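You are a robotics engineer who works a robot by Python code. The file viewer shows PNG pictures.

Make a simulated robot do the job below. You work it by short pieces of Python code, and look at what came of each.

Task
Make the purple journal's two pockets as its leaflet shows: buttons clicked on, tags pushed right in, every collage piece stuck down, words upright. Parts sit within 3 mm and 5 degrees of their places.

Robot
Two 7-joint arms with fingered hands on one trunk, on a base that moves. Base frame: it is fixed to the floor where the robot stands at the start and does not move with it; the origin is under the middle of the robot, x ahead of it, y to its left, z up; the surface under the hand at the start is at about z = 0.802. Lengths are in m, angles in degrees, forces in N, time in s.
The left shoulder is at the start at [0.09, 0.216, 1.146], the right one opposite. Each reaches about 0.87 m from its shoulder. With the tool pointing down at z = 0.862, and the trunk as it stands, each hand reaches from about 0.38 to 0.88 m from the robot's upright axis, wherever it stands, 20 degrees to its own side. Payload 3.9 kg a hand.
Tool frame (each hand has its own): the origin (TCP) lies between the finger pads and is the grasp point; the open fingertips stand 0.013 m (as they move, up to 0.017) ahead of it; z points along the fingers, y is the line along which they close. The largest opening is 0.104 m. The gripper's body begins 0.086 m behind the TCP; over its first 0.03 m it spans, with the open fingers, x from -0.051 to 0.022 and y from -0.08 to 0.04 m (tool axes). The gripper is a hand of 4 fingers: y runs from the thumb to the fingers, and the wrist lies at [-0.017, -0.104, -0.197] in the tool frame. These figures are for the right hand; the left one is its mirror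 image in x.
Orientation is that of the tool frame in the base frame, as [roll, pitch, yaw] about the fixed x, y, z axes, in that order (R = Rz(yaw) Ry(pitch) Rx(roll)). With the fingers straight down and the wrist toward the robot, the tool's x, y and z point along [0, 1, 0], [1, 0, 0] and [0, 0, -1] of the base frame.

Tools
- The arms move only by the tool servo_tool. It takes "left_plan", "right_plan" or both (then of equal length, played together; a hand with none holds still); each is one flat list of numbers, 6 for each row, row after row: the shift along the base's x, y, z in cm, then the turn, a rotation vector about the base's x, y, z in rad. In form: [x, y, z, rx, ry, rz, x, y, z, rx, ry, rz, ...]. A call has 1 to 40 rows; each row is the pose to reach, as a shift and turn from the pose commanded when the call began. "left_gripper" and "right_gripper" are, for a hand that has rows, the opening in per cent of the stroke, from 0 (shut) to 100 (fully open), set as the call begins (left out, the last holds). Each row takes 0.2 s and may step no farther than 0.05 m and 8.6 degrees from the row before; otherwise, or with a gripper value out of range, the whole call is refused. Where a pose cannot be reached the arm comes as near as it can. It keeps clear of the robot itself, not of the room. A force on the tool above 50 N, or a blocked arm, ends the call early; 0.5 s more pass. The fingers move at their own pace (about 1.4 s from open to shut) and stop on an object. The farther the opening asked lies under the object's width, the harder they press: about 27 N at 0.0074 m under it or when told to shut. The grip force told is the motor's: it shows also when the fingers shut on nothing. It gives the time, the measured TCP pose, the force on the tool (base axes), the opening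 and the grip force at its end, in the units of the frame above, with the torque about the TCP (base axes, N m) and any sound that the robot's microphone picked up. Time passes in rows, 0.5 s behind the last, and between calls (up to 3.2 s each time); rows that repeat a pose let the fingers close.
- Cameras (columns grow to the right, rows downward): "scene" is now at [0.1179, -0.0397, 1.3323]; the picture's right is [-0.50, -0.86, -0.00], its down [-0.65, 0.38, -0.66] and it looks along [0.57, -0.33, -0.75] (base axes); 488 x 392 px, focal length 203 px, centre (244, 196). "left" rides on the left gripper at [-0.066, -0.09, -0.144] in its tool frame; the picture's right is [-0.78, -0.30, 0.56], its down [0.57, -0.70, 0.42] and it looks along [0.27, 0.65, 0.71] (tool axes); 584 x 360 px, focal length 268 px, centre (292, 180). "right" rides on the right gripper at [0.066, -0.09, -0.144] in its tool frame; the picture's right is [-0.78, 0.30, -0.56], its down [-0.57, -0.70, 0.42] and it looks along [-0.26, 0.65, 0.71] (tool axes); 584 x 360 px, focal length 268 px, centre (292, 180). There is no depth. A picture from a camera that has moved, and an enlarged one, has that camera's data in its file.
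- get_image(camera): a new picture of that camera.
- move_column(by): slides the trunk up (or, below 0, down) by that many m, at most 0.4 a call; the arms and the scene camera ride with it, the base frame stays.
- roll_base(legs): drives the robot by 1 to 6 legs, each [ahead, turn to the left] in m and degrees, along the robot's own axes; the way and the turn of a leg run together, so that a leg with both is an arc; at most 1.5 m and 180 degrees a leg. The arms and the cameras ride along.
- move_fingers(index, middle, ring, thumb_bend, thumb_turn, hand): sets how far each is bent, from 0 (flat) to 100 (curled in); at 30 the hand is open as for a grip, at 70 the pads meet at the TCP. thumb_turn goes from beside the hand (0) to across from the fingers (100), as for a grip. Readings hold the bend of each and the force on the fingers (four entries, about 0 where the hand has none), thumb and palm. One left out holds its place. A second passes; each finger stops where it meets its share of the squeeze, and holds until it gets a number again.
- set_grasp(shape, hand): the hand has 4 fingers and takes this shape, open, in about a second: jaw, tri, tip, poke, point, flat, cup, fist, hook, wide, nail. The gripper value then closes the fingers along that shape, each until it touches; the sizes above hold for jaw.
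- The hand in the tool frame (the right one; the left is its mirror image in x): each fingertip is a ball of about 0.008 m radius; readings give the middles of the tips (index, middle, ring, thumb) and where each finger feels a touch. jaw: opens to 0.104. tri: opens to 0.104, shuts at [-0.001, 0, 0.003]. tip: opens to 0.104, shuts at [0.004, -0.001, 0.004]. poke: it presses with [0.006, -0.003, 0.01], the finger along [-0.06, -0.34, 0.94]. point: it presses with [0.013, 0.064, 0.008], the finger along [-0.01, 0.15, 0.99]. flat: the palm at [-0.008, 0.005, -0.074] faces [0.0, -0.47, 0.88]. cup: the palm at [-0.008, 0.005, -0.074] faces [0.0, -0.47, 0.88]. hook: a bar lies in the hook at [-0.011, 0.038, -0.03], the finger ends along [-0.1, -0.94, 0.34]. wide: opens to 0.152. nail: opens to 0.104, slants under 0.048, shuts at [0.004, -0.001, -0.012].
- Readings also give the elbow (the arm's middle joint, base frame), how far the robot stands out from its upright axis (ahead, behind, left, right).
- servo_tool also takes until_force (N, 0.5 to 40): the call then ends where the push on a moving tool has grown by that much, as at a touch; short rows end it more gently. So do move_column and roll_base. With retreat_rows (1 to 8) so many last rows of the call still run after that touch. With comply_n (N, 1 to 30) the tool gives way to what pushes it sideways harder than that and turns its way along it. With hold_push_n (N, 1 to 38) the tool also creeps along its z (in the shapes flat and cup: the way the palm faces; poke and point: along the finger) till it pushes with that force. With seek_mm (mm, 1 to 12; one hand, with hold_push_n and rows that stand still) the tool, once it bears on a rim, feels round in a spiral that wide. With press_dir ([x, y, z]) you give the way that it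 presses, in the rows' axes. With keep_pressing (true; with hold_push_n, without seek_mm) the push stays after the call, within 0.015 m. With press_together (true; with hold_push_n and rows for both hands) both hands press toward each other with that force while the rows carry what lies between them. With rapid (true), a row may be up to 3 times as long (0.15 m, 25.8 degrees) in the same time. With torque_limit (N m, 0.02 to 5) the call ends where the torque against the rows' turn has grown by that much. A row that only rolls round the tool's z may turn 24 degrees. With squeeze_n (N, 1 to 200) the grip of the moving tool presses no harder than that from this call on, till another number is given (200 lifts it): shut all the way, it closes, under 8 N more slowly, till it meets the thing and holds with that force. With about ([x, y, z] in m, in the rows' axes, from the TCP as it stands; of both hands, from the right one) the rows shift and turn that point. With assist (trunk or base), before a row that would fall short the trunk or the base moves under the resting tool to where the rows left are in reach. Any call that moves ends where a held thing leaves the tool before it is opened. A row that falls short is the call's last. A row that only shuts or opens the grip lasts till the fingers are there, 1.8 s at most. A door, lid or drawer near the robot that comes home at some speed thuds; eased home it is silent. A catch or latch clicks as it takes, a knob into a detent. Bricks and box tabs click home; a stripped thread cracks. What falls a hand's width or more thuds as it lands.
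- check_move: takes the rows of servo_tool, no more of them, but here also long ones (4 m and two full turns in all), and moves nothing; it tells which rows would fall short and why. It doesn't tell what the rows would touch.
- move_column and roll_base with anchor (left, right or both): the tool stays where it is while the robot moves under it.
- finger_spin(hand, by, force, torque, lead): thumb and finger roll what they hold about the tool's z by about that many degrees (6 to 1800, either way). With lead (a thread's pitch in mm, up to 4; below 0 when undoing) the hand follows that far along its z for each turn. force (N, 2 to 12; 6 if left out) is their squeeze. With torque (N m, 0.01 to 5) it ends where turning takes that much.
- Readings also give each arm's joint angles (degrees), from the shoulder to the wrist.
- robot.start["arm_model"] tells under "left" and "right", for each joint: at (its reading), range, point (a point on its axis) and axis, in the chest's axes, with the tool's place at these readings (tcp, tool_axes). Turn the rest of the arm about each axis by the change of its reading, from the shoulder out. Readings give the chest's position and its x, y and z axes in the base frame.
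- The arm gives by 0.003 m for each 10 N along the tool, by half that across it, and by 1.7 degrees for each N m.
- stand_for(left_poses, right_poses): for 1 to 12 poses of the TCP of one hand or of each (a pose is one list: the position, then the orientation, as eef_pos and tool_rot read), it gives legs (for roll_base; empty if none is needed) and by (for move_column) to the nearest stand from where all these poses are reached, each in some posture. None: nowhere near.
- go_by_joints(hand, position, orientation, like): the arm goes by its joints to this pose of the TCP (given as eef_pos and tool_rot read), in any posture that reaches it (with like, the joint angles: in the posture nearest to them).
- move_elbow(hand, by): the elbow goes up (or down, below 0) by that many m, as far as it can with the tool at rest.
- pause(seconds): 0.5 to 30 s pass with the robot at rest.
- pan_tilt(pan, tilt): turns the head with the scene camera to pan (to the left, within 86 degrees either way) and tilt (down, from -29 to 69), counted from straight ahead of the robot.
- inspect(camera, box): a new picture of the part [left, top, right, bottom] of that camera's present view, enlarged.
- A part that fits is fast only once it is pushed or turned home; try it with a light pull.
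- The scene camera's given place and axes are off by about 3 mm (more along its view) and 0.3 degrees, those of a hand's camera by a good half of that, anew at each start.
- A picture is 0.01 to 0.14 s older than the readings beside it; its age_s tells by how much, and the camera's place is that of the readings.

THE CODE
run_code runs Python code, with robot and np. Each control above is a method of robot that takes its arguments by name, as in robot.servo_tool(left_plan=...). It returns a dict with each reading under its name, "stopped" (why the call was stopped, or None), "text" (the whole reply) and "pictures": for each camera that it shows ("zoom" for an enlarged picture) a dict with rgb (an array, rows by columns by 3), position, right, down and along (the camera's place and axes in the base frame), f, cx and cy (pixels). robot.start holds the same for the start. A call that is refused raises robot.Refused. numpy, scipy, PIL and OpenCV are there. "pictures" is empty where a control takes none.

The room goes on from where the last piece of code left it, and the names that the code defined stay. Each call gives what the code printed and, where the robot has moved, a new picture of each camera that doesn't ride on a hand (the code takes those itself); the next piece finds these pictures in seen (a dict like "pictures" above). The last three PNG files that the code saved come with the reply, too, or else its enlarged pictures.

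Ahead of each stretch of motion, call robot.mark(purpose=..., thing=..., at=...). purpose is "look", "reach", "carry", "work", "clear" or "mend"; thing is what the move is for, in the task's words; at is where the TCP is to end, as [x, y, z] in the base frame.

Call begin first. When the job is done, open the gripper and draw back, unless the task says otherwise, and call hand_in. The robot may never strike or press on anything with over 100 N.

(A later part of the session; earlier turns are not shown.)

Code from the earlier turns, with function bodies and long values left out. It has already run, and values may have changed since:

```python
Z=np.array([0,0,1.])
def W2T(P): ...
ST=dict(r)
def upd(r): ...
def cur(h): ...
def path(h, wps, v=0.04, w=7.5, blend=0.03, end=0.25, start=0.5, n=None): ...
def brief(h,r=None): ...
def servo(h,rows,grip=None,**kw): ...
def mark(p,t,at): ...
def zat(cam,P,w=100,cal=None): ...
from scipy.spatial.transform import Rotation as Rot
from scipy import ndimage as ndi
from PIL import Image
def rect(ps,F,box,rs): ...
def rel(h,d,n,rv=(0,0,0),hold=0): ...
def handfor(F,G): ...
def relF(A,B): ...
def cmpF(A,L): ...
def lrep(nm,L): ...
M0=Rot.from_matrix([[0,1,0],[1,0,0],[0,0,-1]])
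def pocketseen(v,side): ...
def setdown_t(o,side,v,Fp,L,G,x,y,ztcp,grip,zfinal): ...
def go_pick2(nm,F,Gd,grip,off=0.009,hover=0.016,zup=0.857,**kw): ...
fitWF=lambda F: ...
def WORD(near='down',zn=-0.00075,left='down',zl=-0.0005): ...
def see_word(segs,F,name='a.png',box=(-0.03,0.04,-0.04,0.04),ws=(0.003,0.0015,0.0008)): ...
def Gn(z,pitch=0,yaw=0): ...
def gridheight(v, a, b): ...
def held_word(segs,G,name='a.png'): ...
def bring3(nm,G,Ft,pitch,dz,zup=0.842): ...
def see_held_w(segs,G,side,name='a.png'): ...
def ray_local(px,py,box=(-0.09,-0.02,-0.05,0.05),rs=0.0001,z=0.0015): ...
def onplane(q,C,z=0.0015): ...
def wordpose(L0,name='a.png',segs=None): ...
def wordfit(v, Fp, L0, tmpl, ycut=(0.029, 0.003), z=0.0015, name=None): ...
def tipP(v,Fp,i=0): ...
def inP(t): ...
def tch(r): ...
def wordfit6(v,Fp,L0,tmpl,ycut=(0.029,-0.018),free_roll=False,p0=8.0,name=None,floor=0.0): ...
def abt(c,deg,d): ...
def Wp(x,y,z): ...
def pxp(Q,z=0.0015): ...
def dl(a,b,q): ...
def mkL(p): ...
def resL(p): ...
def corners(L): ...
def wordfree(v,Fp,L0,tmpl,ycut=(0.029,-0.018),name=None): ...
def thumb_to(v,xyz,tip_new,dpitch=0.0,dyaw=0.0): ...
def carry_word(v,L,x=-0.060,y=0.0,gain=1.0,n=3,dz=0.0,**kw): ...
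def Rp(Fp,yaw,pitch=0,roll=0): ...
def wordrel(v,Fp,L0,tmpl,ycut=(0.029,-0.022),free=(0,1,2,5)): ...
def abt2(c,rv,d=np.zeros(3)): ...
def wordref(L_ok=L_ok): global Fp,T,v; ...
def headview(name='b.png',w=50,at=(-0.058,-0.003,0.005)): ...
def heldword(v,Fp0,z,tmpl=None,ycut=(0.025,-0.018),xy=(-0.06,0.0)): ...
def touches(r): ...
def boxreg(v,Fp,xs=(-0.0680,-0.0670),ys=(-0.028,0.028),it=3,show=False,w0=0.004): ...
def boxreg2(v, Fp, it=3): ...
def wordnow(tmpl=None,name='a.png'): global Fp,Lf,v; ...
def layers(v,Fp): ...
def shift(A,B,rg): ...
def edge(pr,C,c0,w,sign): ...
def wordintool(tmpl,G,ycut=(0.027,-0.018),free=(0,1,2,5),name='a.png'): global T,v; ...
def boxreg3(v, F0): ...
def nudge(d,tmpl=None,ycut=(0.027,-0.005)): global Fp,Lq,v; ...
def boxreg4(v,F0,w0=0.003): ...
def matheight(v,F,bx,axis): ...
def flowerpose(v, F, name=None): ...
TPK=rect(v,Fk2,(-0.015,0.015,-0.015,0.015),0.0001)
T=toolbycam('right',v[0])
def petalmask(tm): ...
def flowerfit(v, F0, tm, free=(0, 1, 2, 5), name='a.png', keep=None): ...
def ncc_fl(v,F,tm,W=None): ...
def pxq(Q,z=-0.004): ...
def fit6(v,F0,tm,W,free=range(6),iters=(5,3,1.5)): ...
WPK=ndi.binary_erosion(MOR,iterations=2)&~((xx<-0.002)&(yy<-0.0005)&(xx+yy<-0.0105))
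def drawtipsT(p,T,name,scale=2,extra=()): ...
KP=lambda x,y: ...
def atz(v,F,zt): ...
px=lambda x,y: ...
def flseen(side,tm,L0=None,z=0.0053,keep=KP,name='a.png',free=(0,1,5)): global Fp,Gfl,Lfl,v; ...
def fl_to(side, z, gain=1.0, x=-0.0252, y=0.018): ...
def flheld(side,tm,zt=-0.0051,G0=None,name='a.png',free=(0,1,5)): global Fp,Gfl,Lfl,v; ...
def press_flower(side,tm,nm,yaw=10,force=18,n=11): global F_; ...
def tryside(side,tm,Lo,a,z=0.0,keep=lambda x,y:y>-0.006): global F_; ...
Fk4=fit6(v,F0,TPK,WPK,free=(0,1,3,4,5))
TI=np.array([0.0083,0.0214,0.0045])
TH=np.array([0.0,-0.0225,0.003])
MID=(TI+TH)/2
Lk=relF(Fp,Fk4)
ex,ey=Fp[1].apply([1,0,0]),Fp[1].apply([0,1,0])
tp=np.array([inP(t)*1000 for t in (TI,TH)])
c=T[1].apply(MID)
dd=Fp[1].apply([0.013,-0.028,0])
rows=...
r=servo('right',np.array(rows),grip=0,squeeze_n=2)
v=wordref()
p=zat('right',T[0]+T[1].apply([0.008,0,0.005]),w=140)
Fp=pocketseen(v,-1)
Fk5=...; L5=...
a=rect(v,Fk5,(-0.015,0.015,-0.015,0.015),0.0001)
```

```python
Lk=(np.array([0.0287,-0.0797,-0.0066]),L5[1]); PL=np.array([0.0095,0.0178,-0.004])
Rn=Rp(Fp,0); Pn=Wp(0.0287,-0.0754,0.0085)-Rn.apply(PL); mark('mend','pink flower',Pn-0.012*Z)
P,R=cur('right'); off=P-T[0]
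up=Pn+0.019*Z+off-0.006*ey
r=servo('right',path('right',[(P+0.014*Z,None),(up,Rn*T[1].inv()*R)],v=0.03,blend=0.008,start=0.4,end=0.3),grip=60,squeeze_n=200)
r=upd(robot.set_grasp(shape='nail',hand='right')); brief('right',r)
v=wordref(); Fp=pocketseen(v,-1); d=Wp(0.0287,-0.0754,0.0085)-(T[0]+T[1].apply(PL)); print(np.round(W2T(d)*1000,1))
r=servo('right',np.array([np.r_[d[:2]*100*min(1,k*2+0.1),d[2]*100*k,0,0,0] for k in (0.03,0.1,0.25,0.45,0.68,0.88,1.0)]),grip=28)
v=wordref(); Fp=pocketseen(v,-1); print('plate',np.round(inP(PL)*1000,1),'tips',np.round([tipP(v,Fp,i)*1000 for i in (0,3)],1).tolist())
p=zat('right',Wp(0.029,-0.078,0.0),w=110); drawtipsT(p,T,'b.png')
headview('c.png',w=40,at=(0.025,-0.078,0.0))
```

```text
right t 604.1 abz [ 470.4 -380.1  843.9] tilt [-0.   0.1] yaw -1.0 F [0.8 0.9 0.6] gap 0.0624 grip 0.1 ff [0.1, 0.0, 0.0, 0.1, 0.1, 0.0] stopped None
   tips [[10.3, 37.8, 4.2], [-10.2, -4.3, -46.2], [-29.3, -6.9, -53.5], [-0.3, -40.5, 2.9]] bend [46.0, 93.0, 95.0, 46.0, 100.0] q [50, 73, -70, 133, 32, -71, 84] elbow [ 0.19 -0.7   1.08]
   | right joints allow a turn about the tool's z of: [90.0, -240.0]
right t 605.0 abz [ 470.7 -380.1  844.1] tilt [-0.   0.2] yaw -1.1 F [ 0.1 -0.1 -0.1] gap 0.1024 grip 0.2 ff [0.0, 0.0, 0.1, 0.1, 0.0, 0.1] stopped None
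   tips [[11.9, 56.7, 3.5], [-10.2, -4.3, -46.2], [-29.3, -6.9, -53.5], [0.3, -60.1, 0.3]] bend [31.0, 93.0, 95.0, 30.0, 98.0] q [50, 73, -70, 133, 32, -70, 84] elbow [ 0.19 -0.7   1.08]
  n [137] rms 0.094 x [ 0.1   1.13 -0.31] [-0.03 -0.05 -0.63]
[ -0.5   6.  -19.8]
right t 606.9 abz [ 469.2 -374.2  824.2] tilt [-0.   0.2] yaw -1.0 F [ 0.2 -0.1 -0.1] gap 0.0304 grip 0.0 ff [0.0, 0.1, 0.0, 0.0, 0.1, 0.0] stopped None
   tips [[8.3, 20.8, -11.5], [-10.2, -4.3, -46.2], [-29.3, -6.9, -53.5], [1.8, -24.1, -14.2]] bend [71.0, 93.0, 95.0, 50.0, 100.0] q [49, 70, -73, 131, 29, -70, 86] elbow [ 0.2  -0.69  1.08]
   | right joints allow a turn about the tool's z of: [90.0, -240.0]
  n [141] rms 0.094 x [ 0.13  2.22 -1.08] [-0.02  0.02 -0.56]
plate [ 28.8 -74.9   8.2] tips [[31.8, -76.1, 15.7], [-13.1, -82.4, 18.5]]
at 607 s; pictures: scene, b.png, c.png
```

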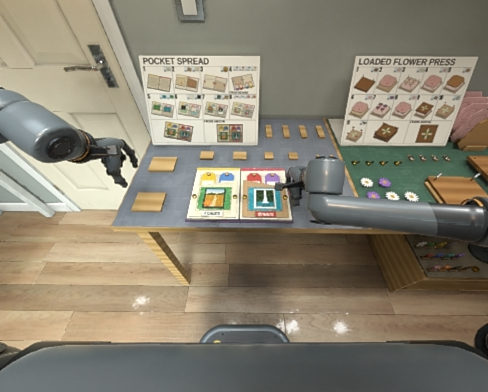

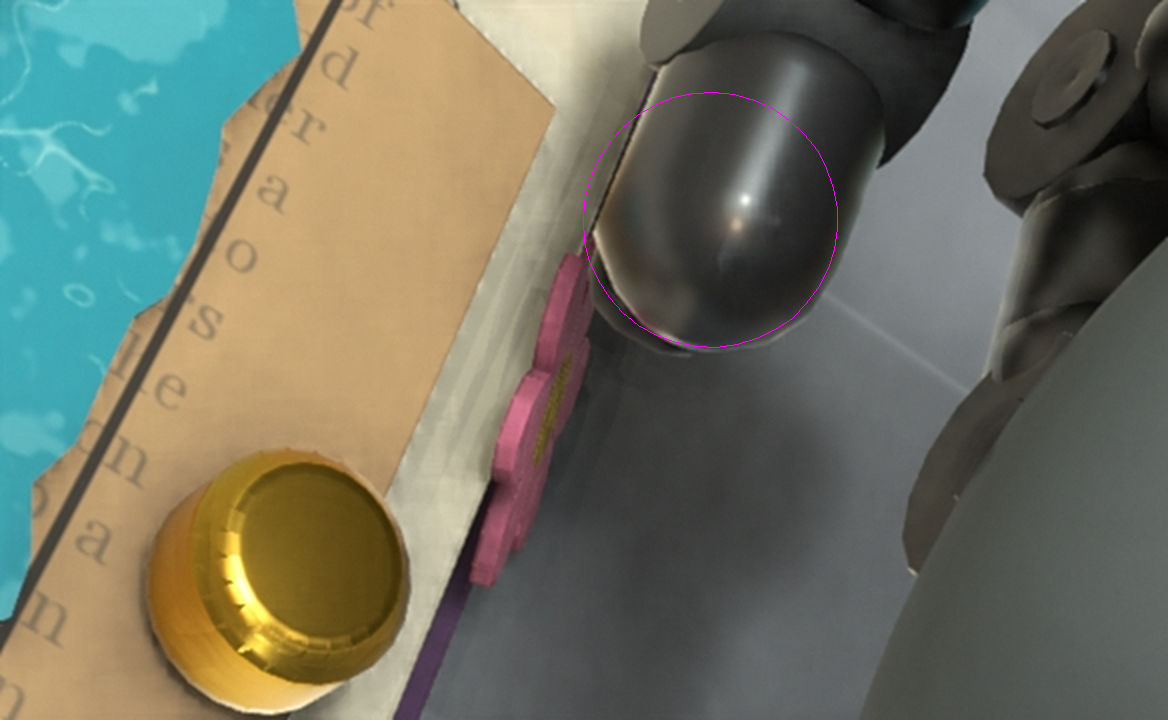

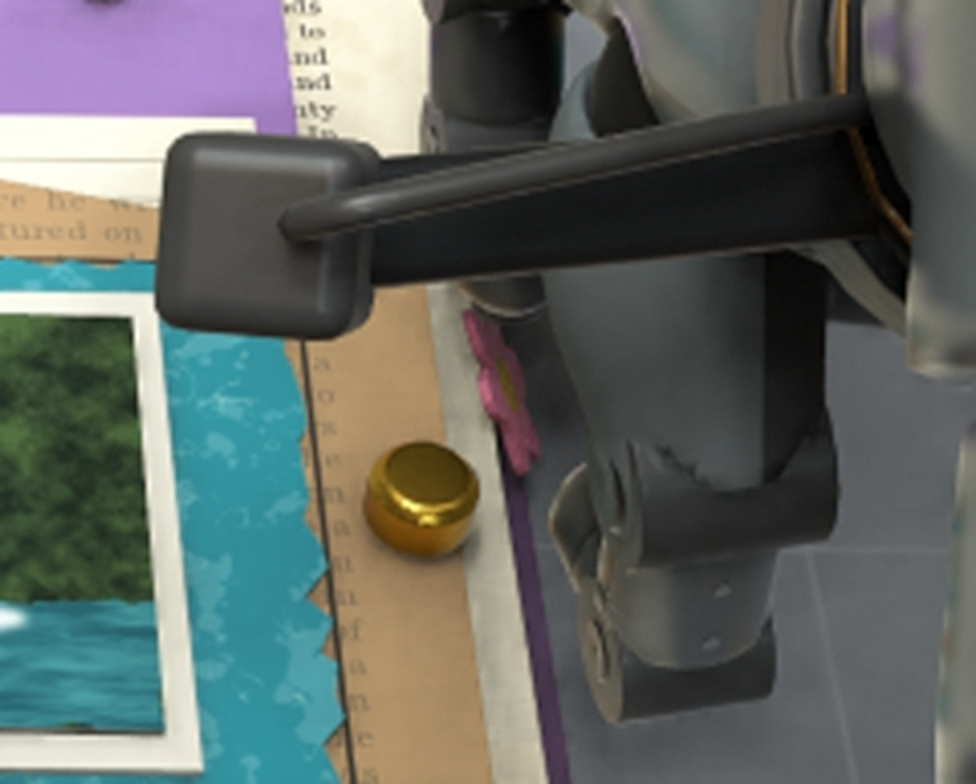

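```python
rows=np.array([np.r_[Fp[1].apply([x,y,-z])/10,0,0,0] for x,y,z in ((-1.2,0.4,2.5),(-1.5,0.4,4.2),(-1.5,0.4,5.6),(-1.5,0.2,7),(-1.5,-0.3,8.4))])
r=servo('right',rows,until_force=3); tch(r)
def pinkseen(L0,free=(0,1,3,4,5),W=None):
    global v,Fp,Lk
    v=wordref(); Fp=pocketseen(v,-1); print('plate',np.round(inP(PL)*1000,1),'tips',np.round([tipP(v,Fp,i)*1000 for i in (0,3)],1).tolist())
    p=zat('right',Wp(*L0[0]),w=110); drawtipsT(p,T,'b.png'); headview('c.png',w=40,at=tuple(L0[0]))
pinkseen(Lk)
```

```text
right t 608.3 abz [ 469.9 -376.6  816. ] tilt [-0.   0.2] yaw -1.1 F [-0.   0.1  0.1] gap 0.0284 grip 0.1 ff [0.1, 0.1, 0.0, 0.1, 0.1, 0.0] stopped None
   tips [[8.3, 20.5, -12.1], [-10.2, -4.3, -46.2], [-29.3, -6.9, -53.5], [-0.3, -22.7, -13.5]] bend [71.0, 93.0, 95.0, 50.0, 100.0] q [48, 70, -73, 130, 27, -69, 86] elbow [ 0.19 -0.69  1.07]
   | right joints allow a turn about the tool's z of: [90.0, -240.0]
[]
  n [138] rms 0.093 x [-0.41  1.28  1.01] [ 0.01 -0.11 -0.46]
plate [ 27.6 -75.8  -0.4] tips [[30.3, -77.1, 7.7], [-12.9, -85.5, 9.1]]
at 608 s; pictures: scene, b.png, c.png
```

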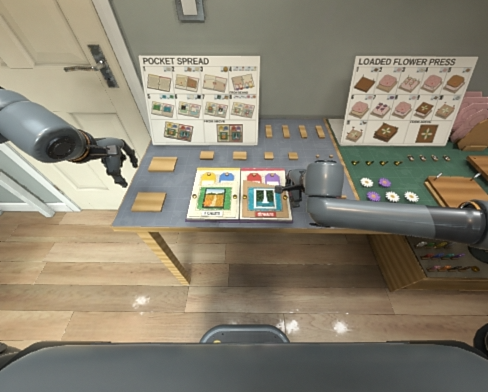

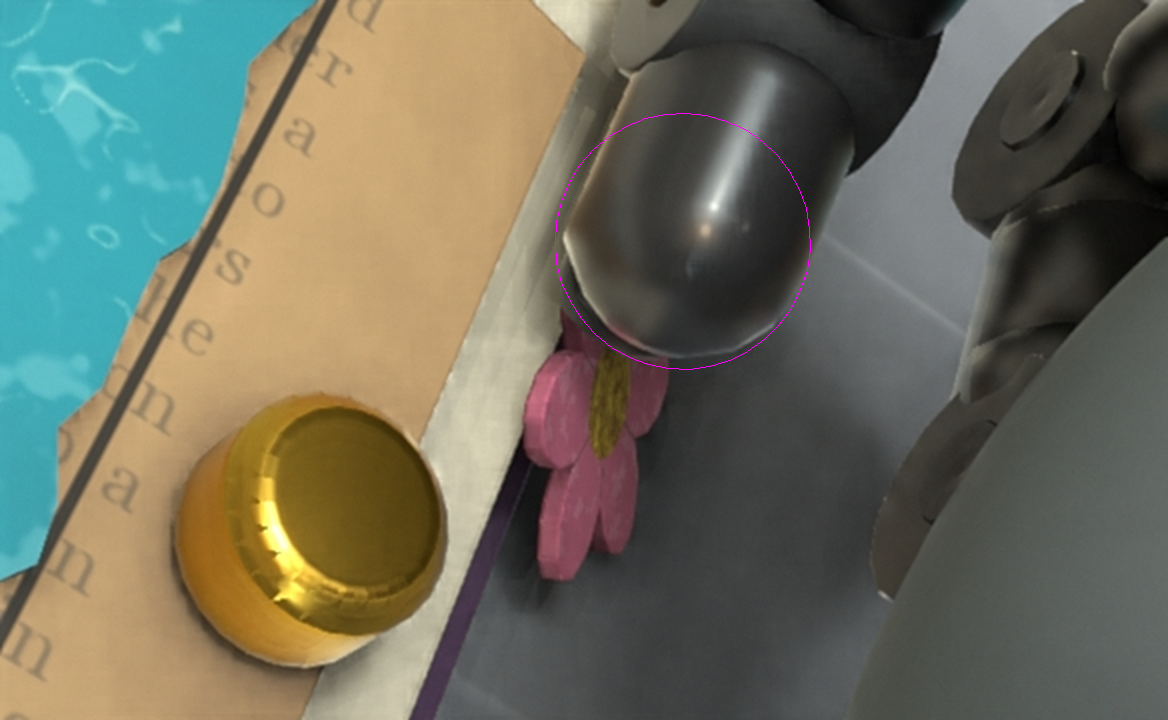

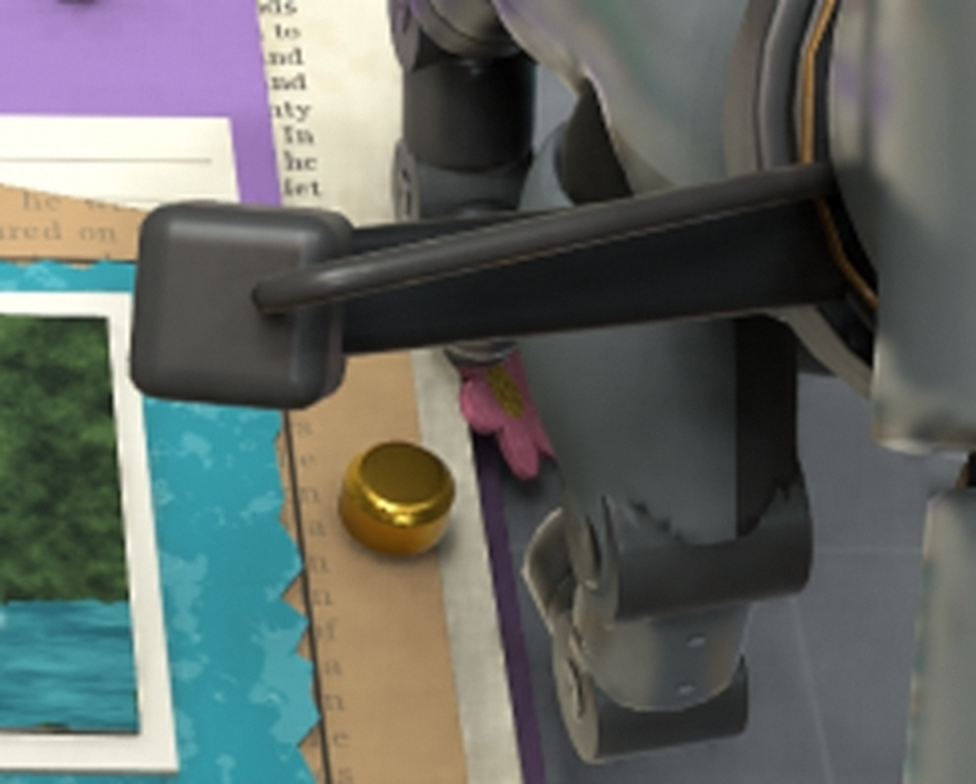

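```python
rows=np.array([np.r_[Fp[1].apply([0,y,-z])/10,0,0,0] for y,z in ((-0.4,1.2),(-1.1,2.3),(-2.0,3.1),(-3.0,3.6))])
r=servo('right',rows,until_force=3); tch(r); touches(r)
pinkseen((np.array([0.029,-0.085,-0.010]),None))
```

```text
right t 609.4 abz [ 468.5 -377.8  812.3] tilt [-0.   0.2] yaw -1.1 F [ 0.7 -0.5  1. ] gap 0.0284 grip 0.1 ff [0.4, 0.0, 0.0, 0.1, 0.0, 0.0] stopped None
   tips [[8.3, 20.5, -12.1], [-10.2, -4.3, -46.2], [-29.3, -6.9, -53.5], [-0.3, -22.7, -13.5]] bend [71.0, 93.0, 95.0, 50.0, 100.0] q [48, 70, -73, 130, 27, -68, 86] elbow [ 0.19 -0.69  1.07]
   | right joints allow a turn about the tool's z of: [90.0, -240.0]
['right_touch: [[0.0132, 0.0163, -0.0041], -, -, -]']
touch [ 26.1 -72.1  -0.3]
  n [139] rms 0.102 x [-0.24  1.46  0.48] [-0.04  0.09 -0.65]
plate [ 27.4 -78.4  -4.3] tips [[30.1, -79.6, 3.8], [-13.1, -88.1, 5.3]]
at 609 s; pictures: scene, b.png, c.png
```

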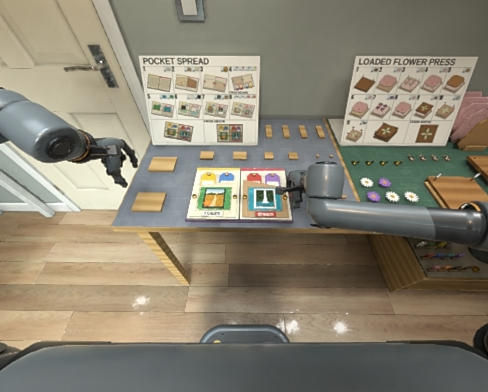

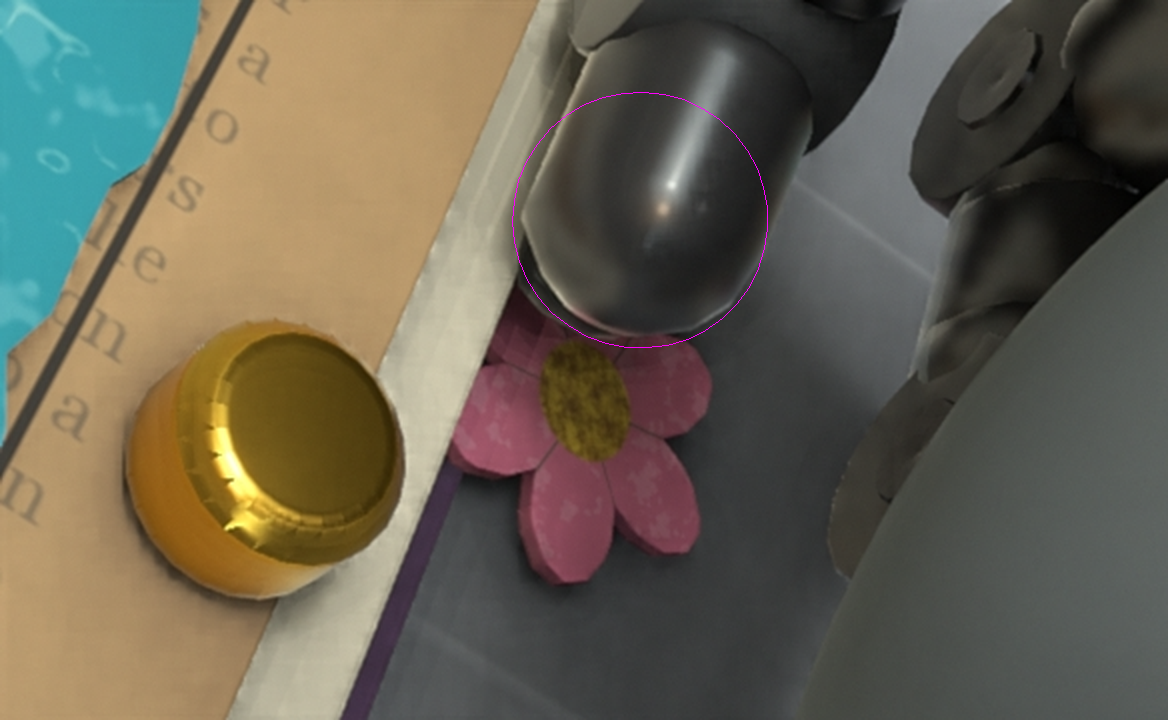

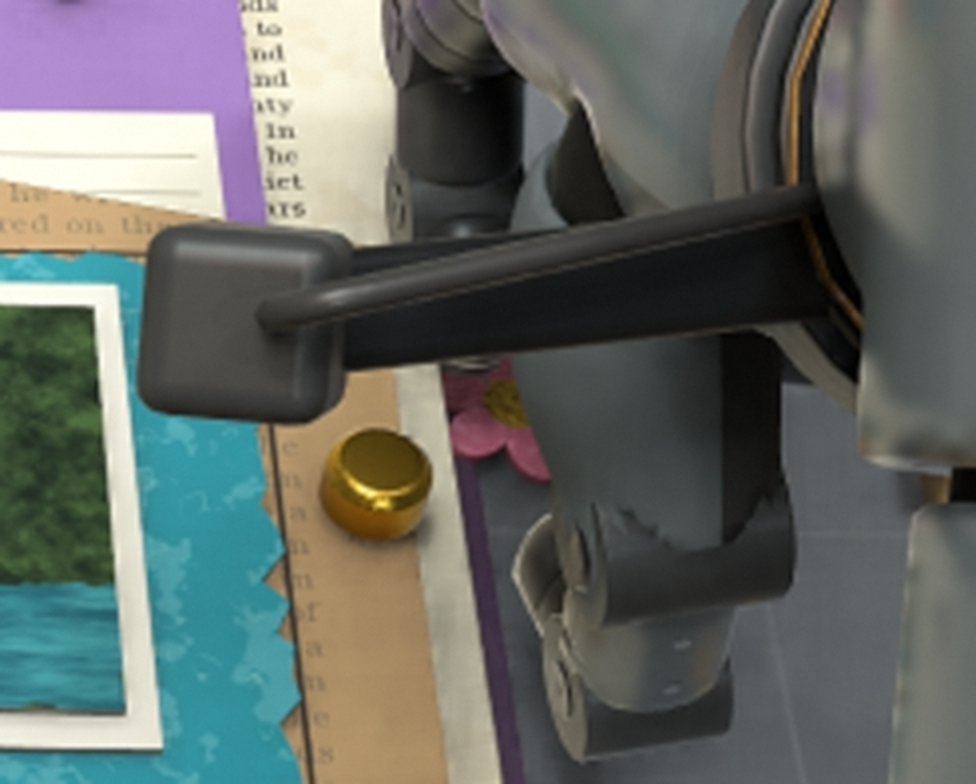

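```python
yy_,xx_=np.meshgrid(0.015-(np.arange(300)+0.5)*1e-4,0.015-(np.arange(300)+0.5)*1e-4)
Wv=WPK&(xx_<0.002)
def centre_px(v,F):
    rs=0.00005; im=rect(v,F,(-0.012,0.012,-0.012,0.012),rs).astype(float)
    yel=(im[...,1]-im[...,2]>25)&(im[...,1]>0.68*im[...,0])&(im[...,2]<0.55*im[...,1]); lab,n=ndi.label(ndi.binary_fill_holes(ndi.binary_closing(yel,iterations=4))); j=np.argmax(np.bincount(lab.ravel())[1:])+1; m=ndi.binary_opening(lab==j,iterations=8); cy,cx=ndi.center_of_mass(m)
    return (F[0]+F[1].apply([0.012-(cy+0.5)*rs,0.012-(cx+0.5)*rs,0]),F[1])
for th,y,z in ((25,-0.088,-0.0118),(12,-0.089,-0.0143)):
    F0=cmpF(Fp,(np.array([0.029,y,z]),Rot.from_euler('x',th,degrees=True)*Rot.from_euler('z',-18,degrees=True))); F0=centre_px(v,F0); lrep('start',relF(Fp,F0))
    Fk6=fit6(v,F0,TPK,Wv,free=(0,1,3,4,5)); L6=relF(Fp,Fk6); n6=L6[1].apply([0,0,1]); lrep(str(th),L6); print(n6,np.degrees(np.arccos(n6[2])))
a=rect(v,Fk6,(-0.015,0.015,-0.015,0.015),0.0001)
Image.fromarray(np.hstack([a,TPK.astype(np.uint8)])).resize((1200,600),Image.LANCZOS).save('a.png')
```

```text
start [ 27.19 -87.14 -11.4 ] [ 23.92   7.5  -16.41]
res 0.698 [  0.08   0.04   0.   -12.37   1.99   6.47]
25 [ 27.21 -87.06 -11.43] [12.27  6.65 -9.64]
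[ 0.07598796 -0.22849691  0.97057457] 13.933807113036913
start [ 29.18 -88.31 -14.15] [ 11.43   3.68 -17.63]
res 0.699 [ 0.04  0.04  0.   -0.23  3.43  6.99]
12 [ 29.18 -88.26 -14.18] [ 11.6    5.63 -10.07]
[ 0.05945663 -0.21485956  0.97483346] 12.881439946972636
at 609 s; pictures: a.png
```

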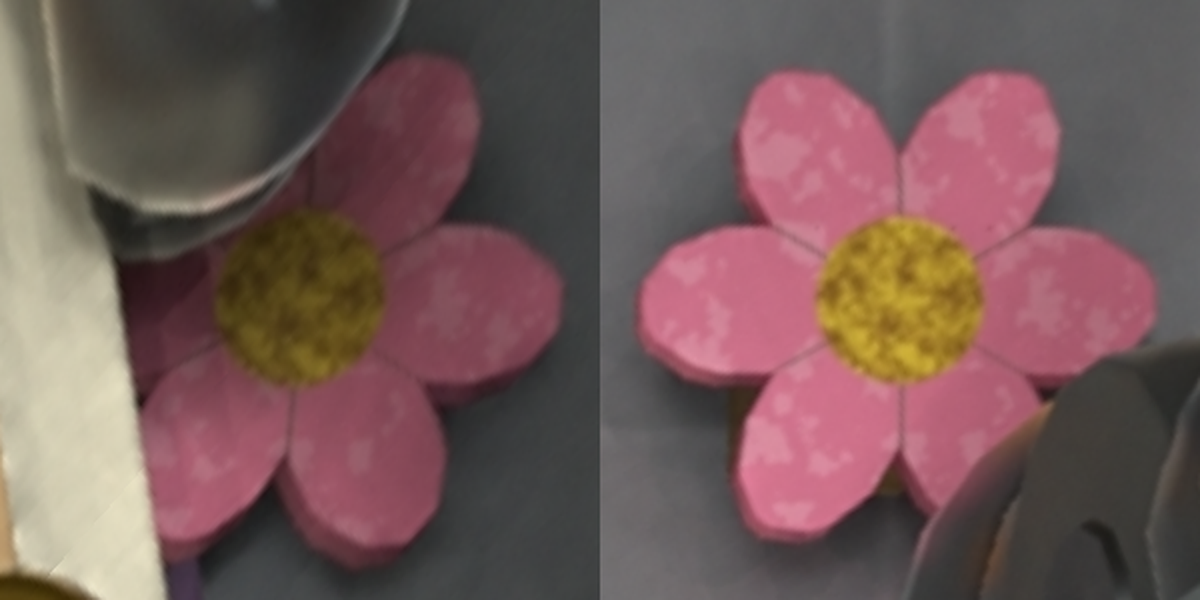

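```python
def vismask(v,F):
    # leave out what the finger and the page hide
    X=F[0]+F[1].apply(np.c_[xx_.ravel(),yy_.ravel(),np.zeros(xx_.size)]); cam=np.array(v[0]['position']); dr=X-cam; dr/=np.linalg.norm(dr,axis=1,keepdims=True)
    ok=np.ones(len(X),bool)
    for t,rad in (((0.0088,0.021,-0.012),0.0105),((0.009,0.03,-0.013),0.0105),((0.009,0.04,-0.014),0.0105)):
        C=T[0]+T[1].apply(t)-cam; ok&=np.linalg.norm(np.cross(dr,C),axis=1)>rad
    Q=Fp[1].inv().apply(cam+dr*((Wp(0,0,-0.004)[2]-cam[2])/dr[:,2])[:,None]-Fp[0]); ok&=Q[:,1]<-0.0775
    return ok.reshape(xx_.shape)
for th,y,z in ((30,-0.088,-0.0118),(20,-0.088,-0.0125)):
    F0=centre_px(v,cmpF(Fp,(np.array([0.028,y,z]),Rot.from_euler('x',th,degrees=True)*Rot.from_euler('z',-14,degrees=True))))
    for fr in ((0,1,3,4,5),range(6)):
        Fk6=fit6(v,F0,TPK,WPK&vismask(v,F0),free=fr); L6=relF(Fp,Fk6); n6=L6[1].apply([0,0,1]); lrep(str(th),L6); print(n6,np.degrees(np.arccos(n6[2]))); F0=Fk6
a=rect(v,Fk6,(-0.015,0.015,-0.015,0.015),0.0001); m=(WPK&vismask(v,Fk6))[...,None]
Image.fromarray(np.hstack([a,(TPK*(0.5+0.5*m)).astype(np.uint8)])).resize((1200,600),Image.LANCZOS).save('a.png')
```

```text
res 0.445 [  0.04  -0.06   0.   -16.62  -0.31   2.61]
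30 [ 27.17 -87.1  -11.25] [ 12.87   5.4  -10.05]
[ 0.05144663 -0.23537269  0.9705426 ] 13.94141111846748
res 0.174 [ 0.07  0.05 -2.68 -2.73 -3.05 -3.41]
30 [ 28.66 -87.91 -13.33] [  9.75   3.17 -14.06]
[ 0.01177431 -0.17753475  0.98404409] 10.24890669943921
res 0.178 [ 0.1  -0.03  0.   -9.21 -1.61 -0.2 ]
20 [ 27.94 -87.46 -12.31] [ 10.19   3.3  -13.91]
[ 0.01241491 -0.18527931  0.98260747] 10.701642555414292
res 0.166 [-0.01  0.01 -1.42 -0.54 -0.04 -0.34]
20 [ 28.71 -87.94 -13.4 ] [  9.63   3.31 -14.26]
[ 0.01402749 -0.17617832  0.98425831] 10.179691280600574
at 609 s; pictures: a.png
```

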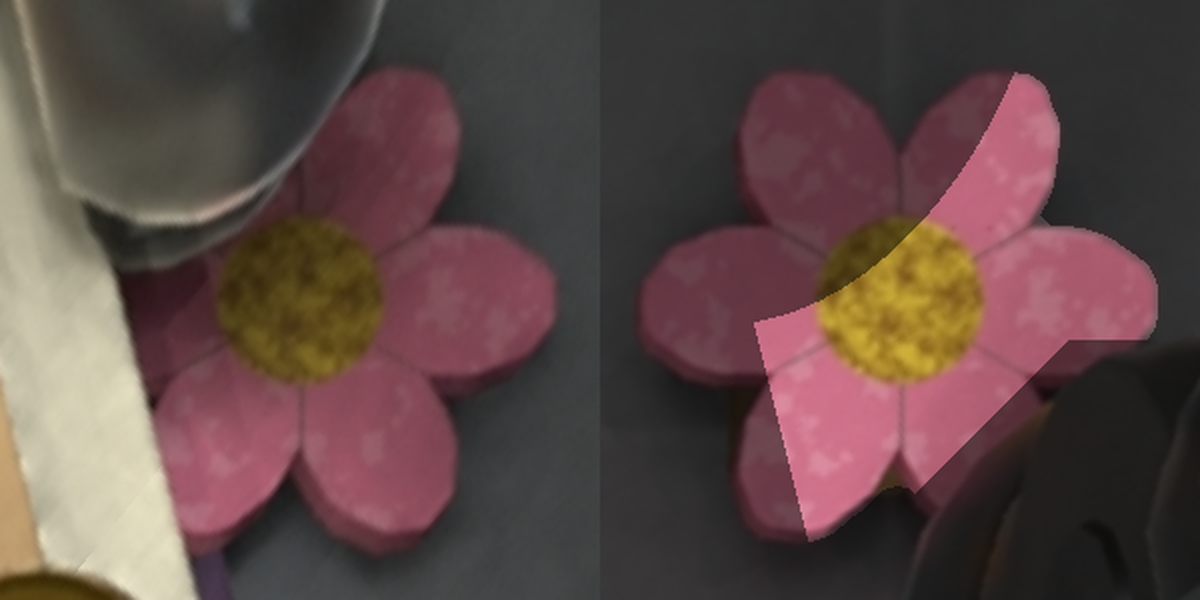

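```python
Lk=(np.array([0.0295,-0.0884,-0.0147]),Rot.from_euler('x',9.3,degrees=True)*Rot.from_euler('z',-14,degrees=True))
Rn=Rp(Fp,0); Rn=Fp[1]*Rot.from_euler('x',7.5,degrees=True)*Rot.from_euler('z',-8,degrees=True)*M0.inv()
Gc_=np.array([0.005,-0.0018,-0.0053]); Pn=Wp(*Lk[0])-Rn.apply(Gc_); d=Pn-T[0]; rv=(Rn*T[1].inv()).as_rotvec(); dl_=Fp[1].inv().apply(d); print(np.round(dl_*1000,1),np.degrees(rv))
mark('mend','pink flower',Pn)
rows=np.array([np.r_[Fp[1].apply([dl_[0]*a,dl_[1]*b,z])*100,rv*a] for a,b,z in ((0.08,0.25,0.0025),(0.45,0.75,0.002),(0.85,1.05,-0.002),(1,1.05,dl_[2]+0.006),(1,1,dl_[2]+0.0035))])
r=servo('right',rows); tch(r)
def vismask(v,F):
    X=F[0]+F[1].apply(np.c_[xx_.ravel(),yy_.ravel(),np.zeros(xx_.size)]); cam=np.array(v[0]['position']); dr=X-cam; dr/=np.linalg.norm(dr,axis=1,keepdims=True)
    ok=np.ones(len(X),bool); tp=np.array(ST['right_fingertips'])
    for t in (tp[0],tp[0]+[0,0.01,0],tp[3],tp[3]+[0,-0.01,-0.003]):
        C=T[0]+T[1].apply(t)-cam; ok&=np.linalg.norm(np.cross(dr,C),axis=1)>0.0105
    if relF(Fp,F)[0][2]<-0.005:
        Q=Fp[1].inv().apply(cam+dr*((Wp(0,0,-0.004)[2]-cam[2])/dr[:,2])[:,None]-Fp[0]); ok&=Q[:,1]<-0.0775
    return ok.reshape(xx_.shape)
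def pinkfit(L0,name='a.png'):
    global v,Fp
    v=wordref(); Fp=pocketseen(v,-1); F0=cmpF(Fp,L0); out=[]
    for fr in ((0,1,3,4,5),range(6)):
        F=fit6(v,F0,TPK,WPK&vismask(v,F0),free=fr); L=relF(Fp,F); n=L[1].apply([0,0,1]); lrep('pocket',L); print('   incline',round(np.degrees(np.arccos(n[2])),1),np.round(n,2),'in tool',np.round(relF(T,F)[0]*1000,2),np.round(relF(T,F)[1].as_euler('xyz',degrees=True),1)); F0=F; out.append(F)
    p=zat('right',F[0],w=110); drawtipsT(p,T,name); return out
Fa,Fb6=pinkfit(Lk); print('tips',np.round([tipP(v,Fp,i)*1000 for i in (0,3)],1).tolist()); headview('c.png',w=50,at=(0.025,-0.105,-0.01))
```

```text
[ 21.   -5.1 -12.4] [ 7.27541944 -0.72061698 -7.76618434]
right t 610.8 abz [ 489.  -383.3  802.6] tilt [0.7 7.1] yaw -8.6 F [0.7 0.4 0.2] gap 0.0284 grip 0.2 ff [0.1, 0.0, 0.0, 0.0, 0.0, 0.1] stopped None
   tips [[8.3, 20.5, -12.1], [-10.2, -4.3, -46.2], [-29.3, -6.9, -53.5], [-0.3, -22.7, -13.5]] bend [71.0, 93.0, 95.0, 50.0, 100.0] q [45, 70, -70, 126, 28, -65, 92] elbow [ 0.19 -0.69  1.06]
   | right joints allow a turn about the tool's z of: [90.0, -50.0]
[]
  n [82] rms 0.119 x [-0.12  0.74  0.04] [-0.05  0.13 -0.69]
res 0.152 [-0.02 -0.15  0.    0.34  0.5  -0.5 ]
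pocket [ 29.6  -88.49 -14.62] [  9.35   2.81 -14.23]
   incline 9.8 [ 0.01 -0.17  0.99] in tool [ 4.27 -1.35 -1.45] [-177.6   -0.9   96.8]
res 0.153 [-0.   -0.   -0.11 -0.01 -0.03 -0.01]
pocket [ 29.64 -88.52 -14.71] [  9.34   2.78 -14.25]
   incline 9.7 [ 0.01 -0.17  0.99] in tool [ 4.24 -1.3  -1.36] [-177.6   -0.9   96.9]
tips [[51.8, -88.7, -4.0], [7.9, -91.7, -2.8]]
at 611 s; pictures: scene, a.png, c.png
```

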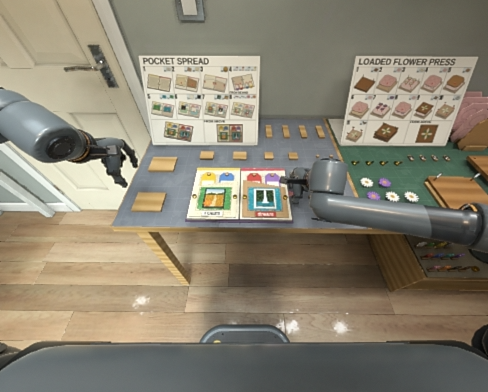

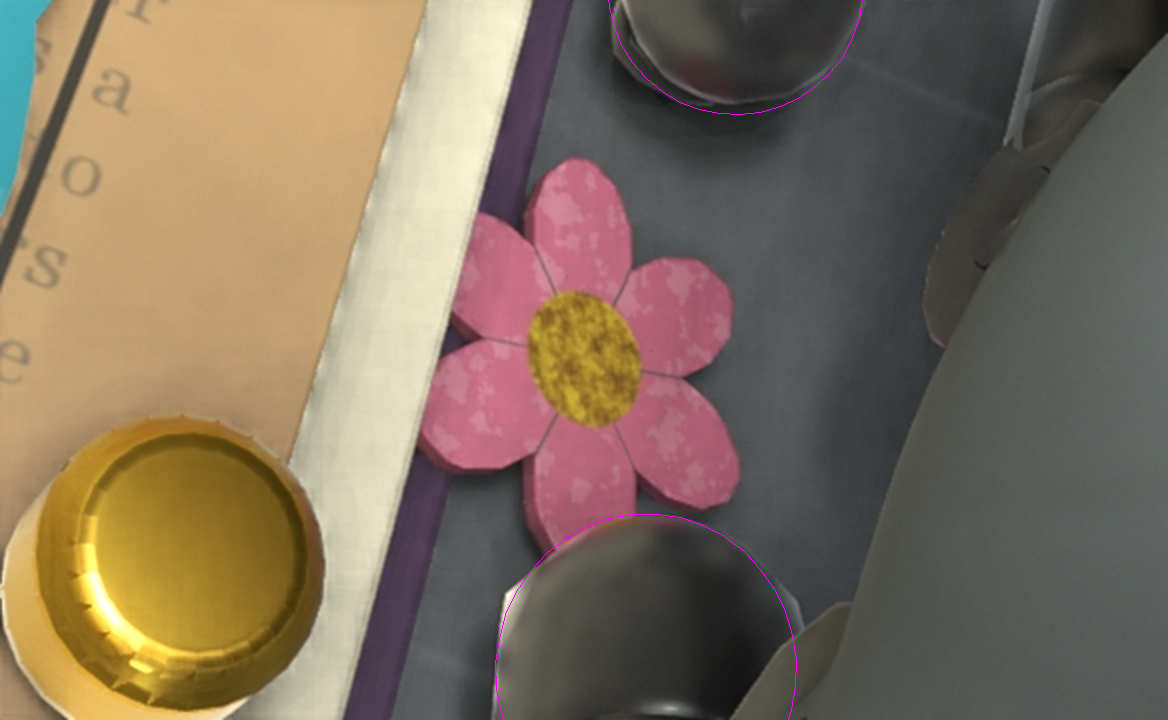

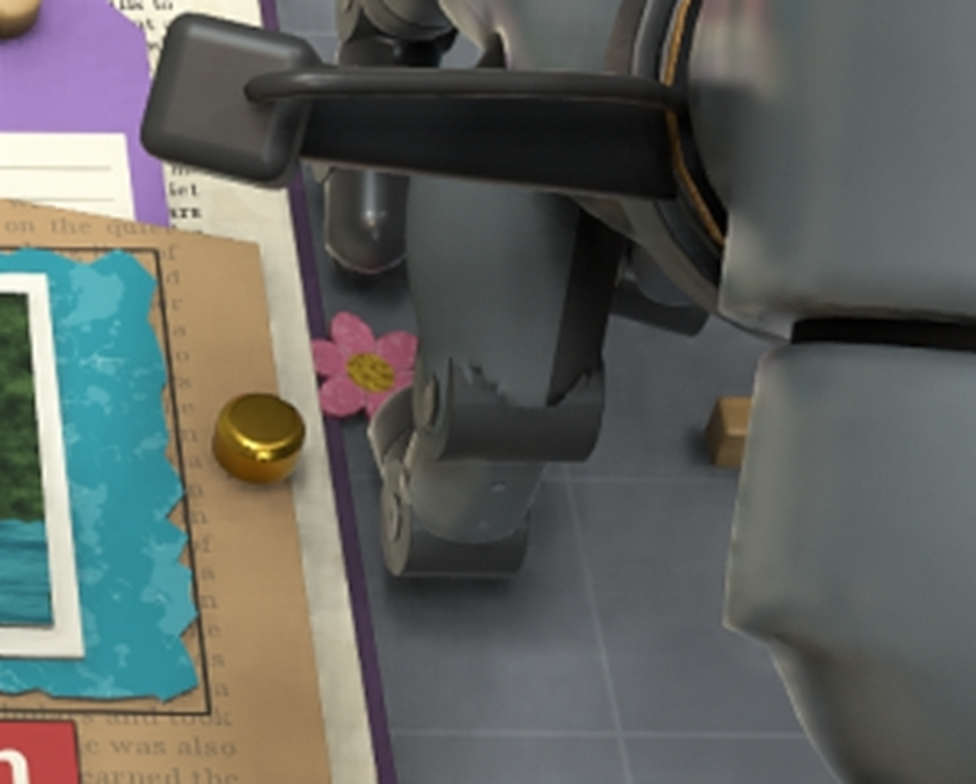

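```python
Lk=relF(Fp,Fb6); d=Fb6[0]-T[1].apply([0.005,-0.0018,-0.0054])-T[0]
r=servo('right',np.array([np.r_[d[:2]*100*a,d[2]*100*k,0,0,0] for a,k in ((0.8,0.55),(1,0.9),(1,1))]),until_force=3); tch(r)
Fa,Fb6=pinkfit(Lk,'b.png'); g=relF(T,Fa)[0]
if -0.0061<g[2]<-0.0048 and abs(g[0]-0.005)<0.001 and max(r['right_finger forces'])<1:
    r=servo('right',np.zeros((2,6)),grip=0,squeeze_n=4); tch(r)
    Fa,Fb6=pinkfit(Lk)
```

```text
right t 611.5 abz [ 489.2 -385.5  799.5] tilt [0.7 7.1] yaw -8.6 F [-0.1  0.1 -0.8] gap 0.0284 grip 0.0 ff [0.0, 0.0, 0.1, 0.0, 0.0, 0.0] stopped None
   tips [[8.3, 20.5, -12.1], [-10.2, -4.3, -46.2], [-29.3, -6.9, -53.5], [-0.3, -22.7, -13.5]] bend [71.0, 93.0, 95.0, 50.0, 100.0] q [45, 69, -71, 126, 28, -64, 92] elbow [ 0.19 -0.69  1.06]
   | right joints allow a turn about the tool's z of: [90.0, -50.0]
[]
  n [79] rms 0.104 x [-0.12  1.29  0.14] [-0.25  0.25 -0.62]
res 0.161 [ 0.08 -0.01  0.   -0.07  0.12 -0.1 ]
pocket [ 29.69 -88.46 -14.71] [  9.27   2.92 -14.33]
   incline 9.7 [ 0.01 -0.17  0.99] in tool [ 5.52 -1.68 -5.59] [-177.7   -1.1   97. ]
res 0.161 [ 0.   -0.    0.28  0.07  0.08  0.01]
pocket [ 29.57 -88.38 -14.47] [  9.34   3.   -14.3 ]
   incline 9.8 [ 0.01 -0.17  0.99] in tool [ 5.61 -1.82 -5.81] [-177.6   -1.1   97. ]
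right t 613.0 abz [ 489.4 -385.5  799.6] tilt [0.6 7.1] yaw -8.5 F [-0.3  0.4  0.7] gap 0.0157 grip 3.7 ff [4.2, 0.1, 0.0, 0.1, 3.9, 0.0] stopped None
   tips [[7.3, 13.6, -10.6], [-11.4, -3.2, -51.5], [-30.0, -7.3, -59.9], [0.2, -19.5, -13.5]] bend [73.0, 97.0, 99.0, 50.0, 100.0] q [45, 69, -71, 126, 28, -64, 92] elbow [ 0.19 -0.69  1.06]
   | right joints allow a turn about the tool's z of: [90.0, -50.0]
['right_mean force: [0.13, 0.08, 0.07]', 'right_touch: [[0.0065, 0.0091, -0.0039], -, -, [0.0025, -0.013, -0.004]]']
  n [78] rms 0.095 x [-0.12  1.27  0.08] [-0.24  0.21 -0.63]
res 0.158 [-0.49  0.68  0.   -0.09  0.51 -0.75]
pocket [ 28.9  -88.61 -15.08] [  9.22   3.4  -14.91]
   incline 9.8 [ 0.02 -0.17  0.99] in tool [ 5.17 -2.64 -5.16] [-177.7   -1.5   97.6]
res 0.127 [ 0.    0.01 -0.06  0.27 -0.59  0.01]
pocket [ 28.92 -88.62 -15.13] [  9.49   2.82 -14.99]
   incline 9.9 [ 0.   -0.17  0.99] in tool [ 5.16 -2.61 -5.11] [-177.5   -0.9   97.6]
at 613 s; pictures: scene, b.png, a.png
```

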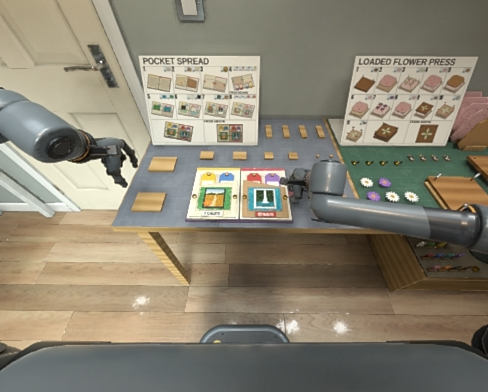

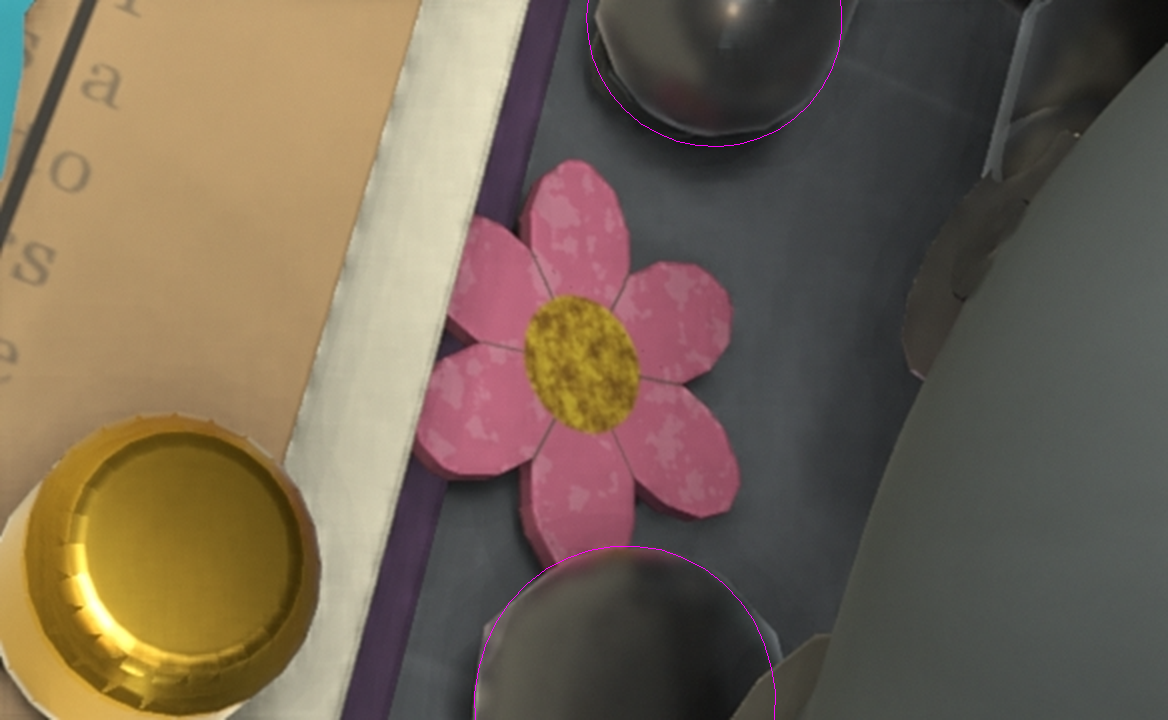

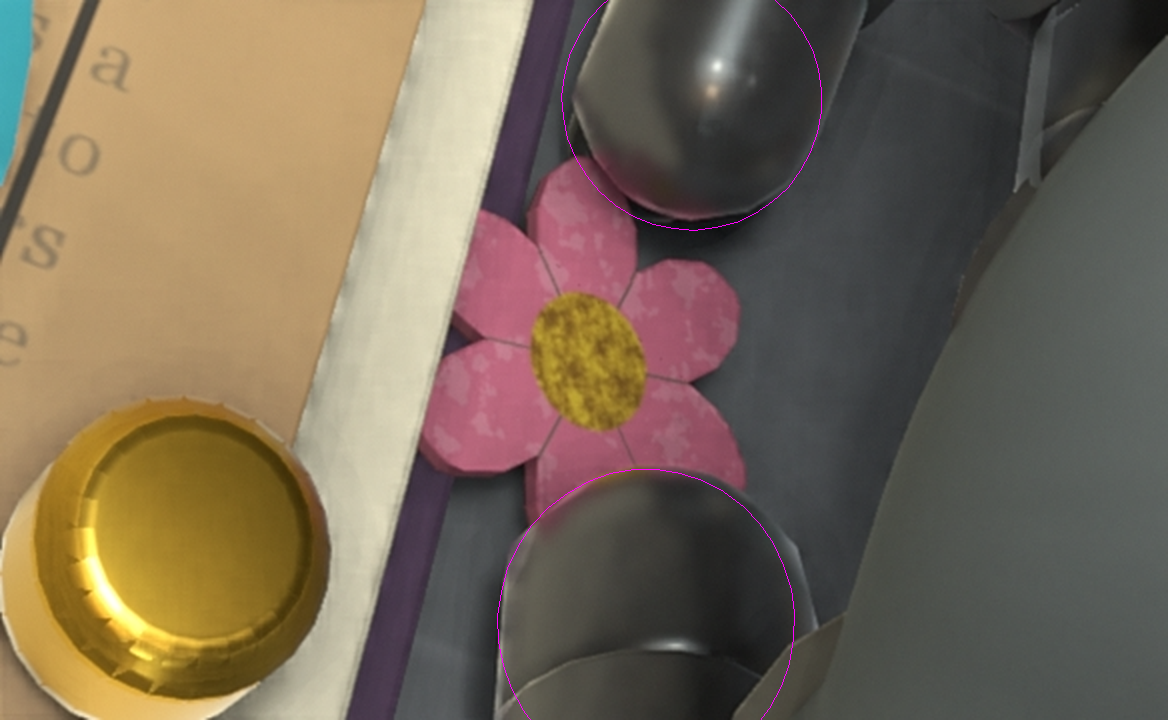

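```python
Gpk=relF(T,Fb6); Ft_=cmpF(Fp,(np.array([-0.0252,-0.018,0.0052]),Rot.identity())); Hp=handfor(Ft_,Gpk)
P,R=cur('right'); off=P-T[0]; Rto=Hp[1]*T[1].inv()*R; mark('carry','pink flower',Hp[0])
r=servo('right',np.array([np.r_[Fp[1].apply([0,y,z])/10,0,0,0] for y,z in ((-1.2,1.2),(-2.6,5),(-3.2,13))])); tch(r)
v=wordref(); F0=cmpF(T,Gpk); Fq=fit6(v,F0,TPK,WPK&(xx_>-0.002),free=range(6)); g=relF(T,Fq); print('in tool',np.round(g[0]*1000,2),np.round(g[1].as_euler('xyz',degrees=True),1))
if np.linalg.norm(g[0]-Gpk[0])<0.002 and r['right_finger_gap']>0.013 and r['right_gripper_force']>2.5:
    P,R=cur('right'); pre=Hp[0]+off+0.0065*Z
    r=servo('right',path('right',[(np.r_[P[:2],pre[2]+0.011],None),(pre+0.011*Z+0.12*np.r_[(P-pre)[:2],0],Rto),(pre,None)],v=0.025,blend=0.014,start=0.5,end=0.15)); tch(r)
    v=wordref(); F0=cmpF(T,Gpk); Fp=pocketseen(v,-1); Fq=fit6(v,F0,TPK,WPK&vismask(v,F0),free=range(6)); g=relF(T,Fq); print('in tool',np.round(g[0]*1000,2),np.round(g[1].as_euler('xyz',degrees=True),1))
    Lfl=relF(Fp,Fq); lrep('flower',Lfl); Gfl=g
    Image.fromarray(rect(v,(Fp[0]+0.0053*Z,Fp[1]),(-0.06,0.02,-0.063,0.027),0.0001)).save('a.png')
```

```text
right t 614.1 abz [ 489.5 -387.5  813. ] tilt [0.6 7.1] yaw -8.5 F [-1.2 -0.1 -0.3] gap 0.0157 grip 4.3 ff [4.1, 0.1, 0.0, 0.1, 4.1, 0.0] stopped None
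   tips [[7.3, 13.6, -10.6], [-11.2, -4.6, -53.9], [-29.6, -5.6, -61.0], [0.2, -19.5, -13.5]] bend [73.0, 98.0, 100.0, 50.0, 100.0] q [46, 71, -69, 127, 30, -65, 92] elbow [ 0.19 -0.69  1.07]
   | right joints allow a turn about the tool's z of: [90.0, -50.0]
['right_touch: [[0.0058, 0.0093, -0.0038], -, -, [0.0019, -0.014, -0.0044]]']
res 0.396 [ 0.21 -0.27 -8.31 -6.03  5.26 -3.04]
in tool [2.41 1.82 1.38] [176.5  -6.3 100.5]
at 614 s; pictures: scene, 5496_zoom.png, 5497_zoom.png, 5498_zoom.png
```

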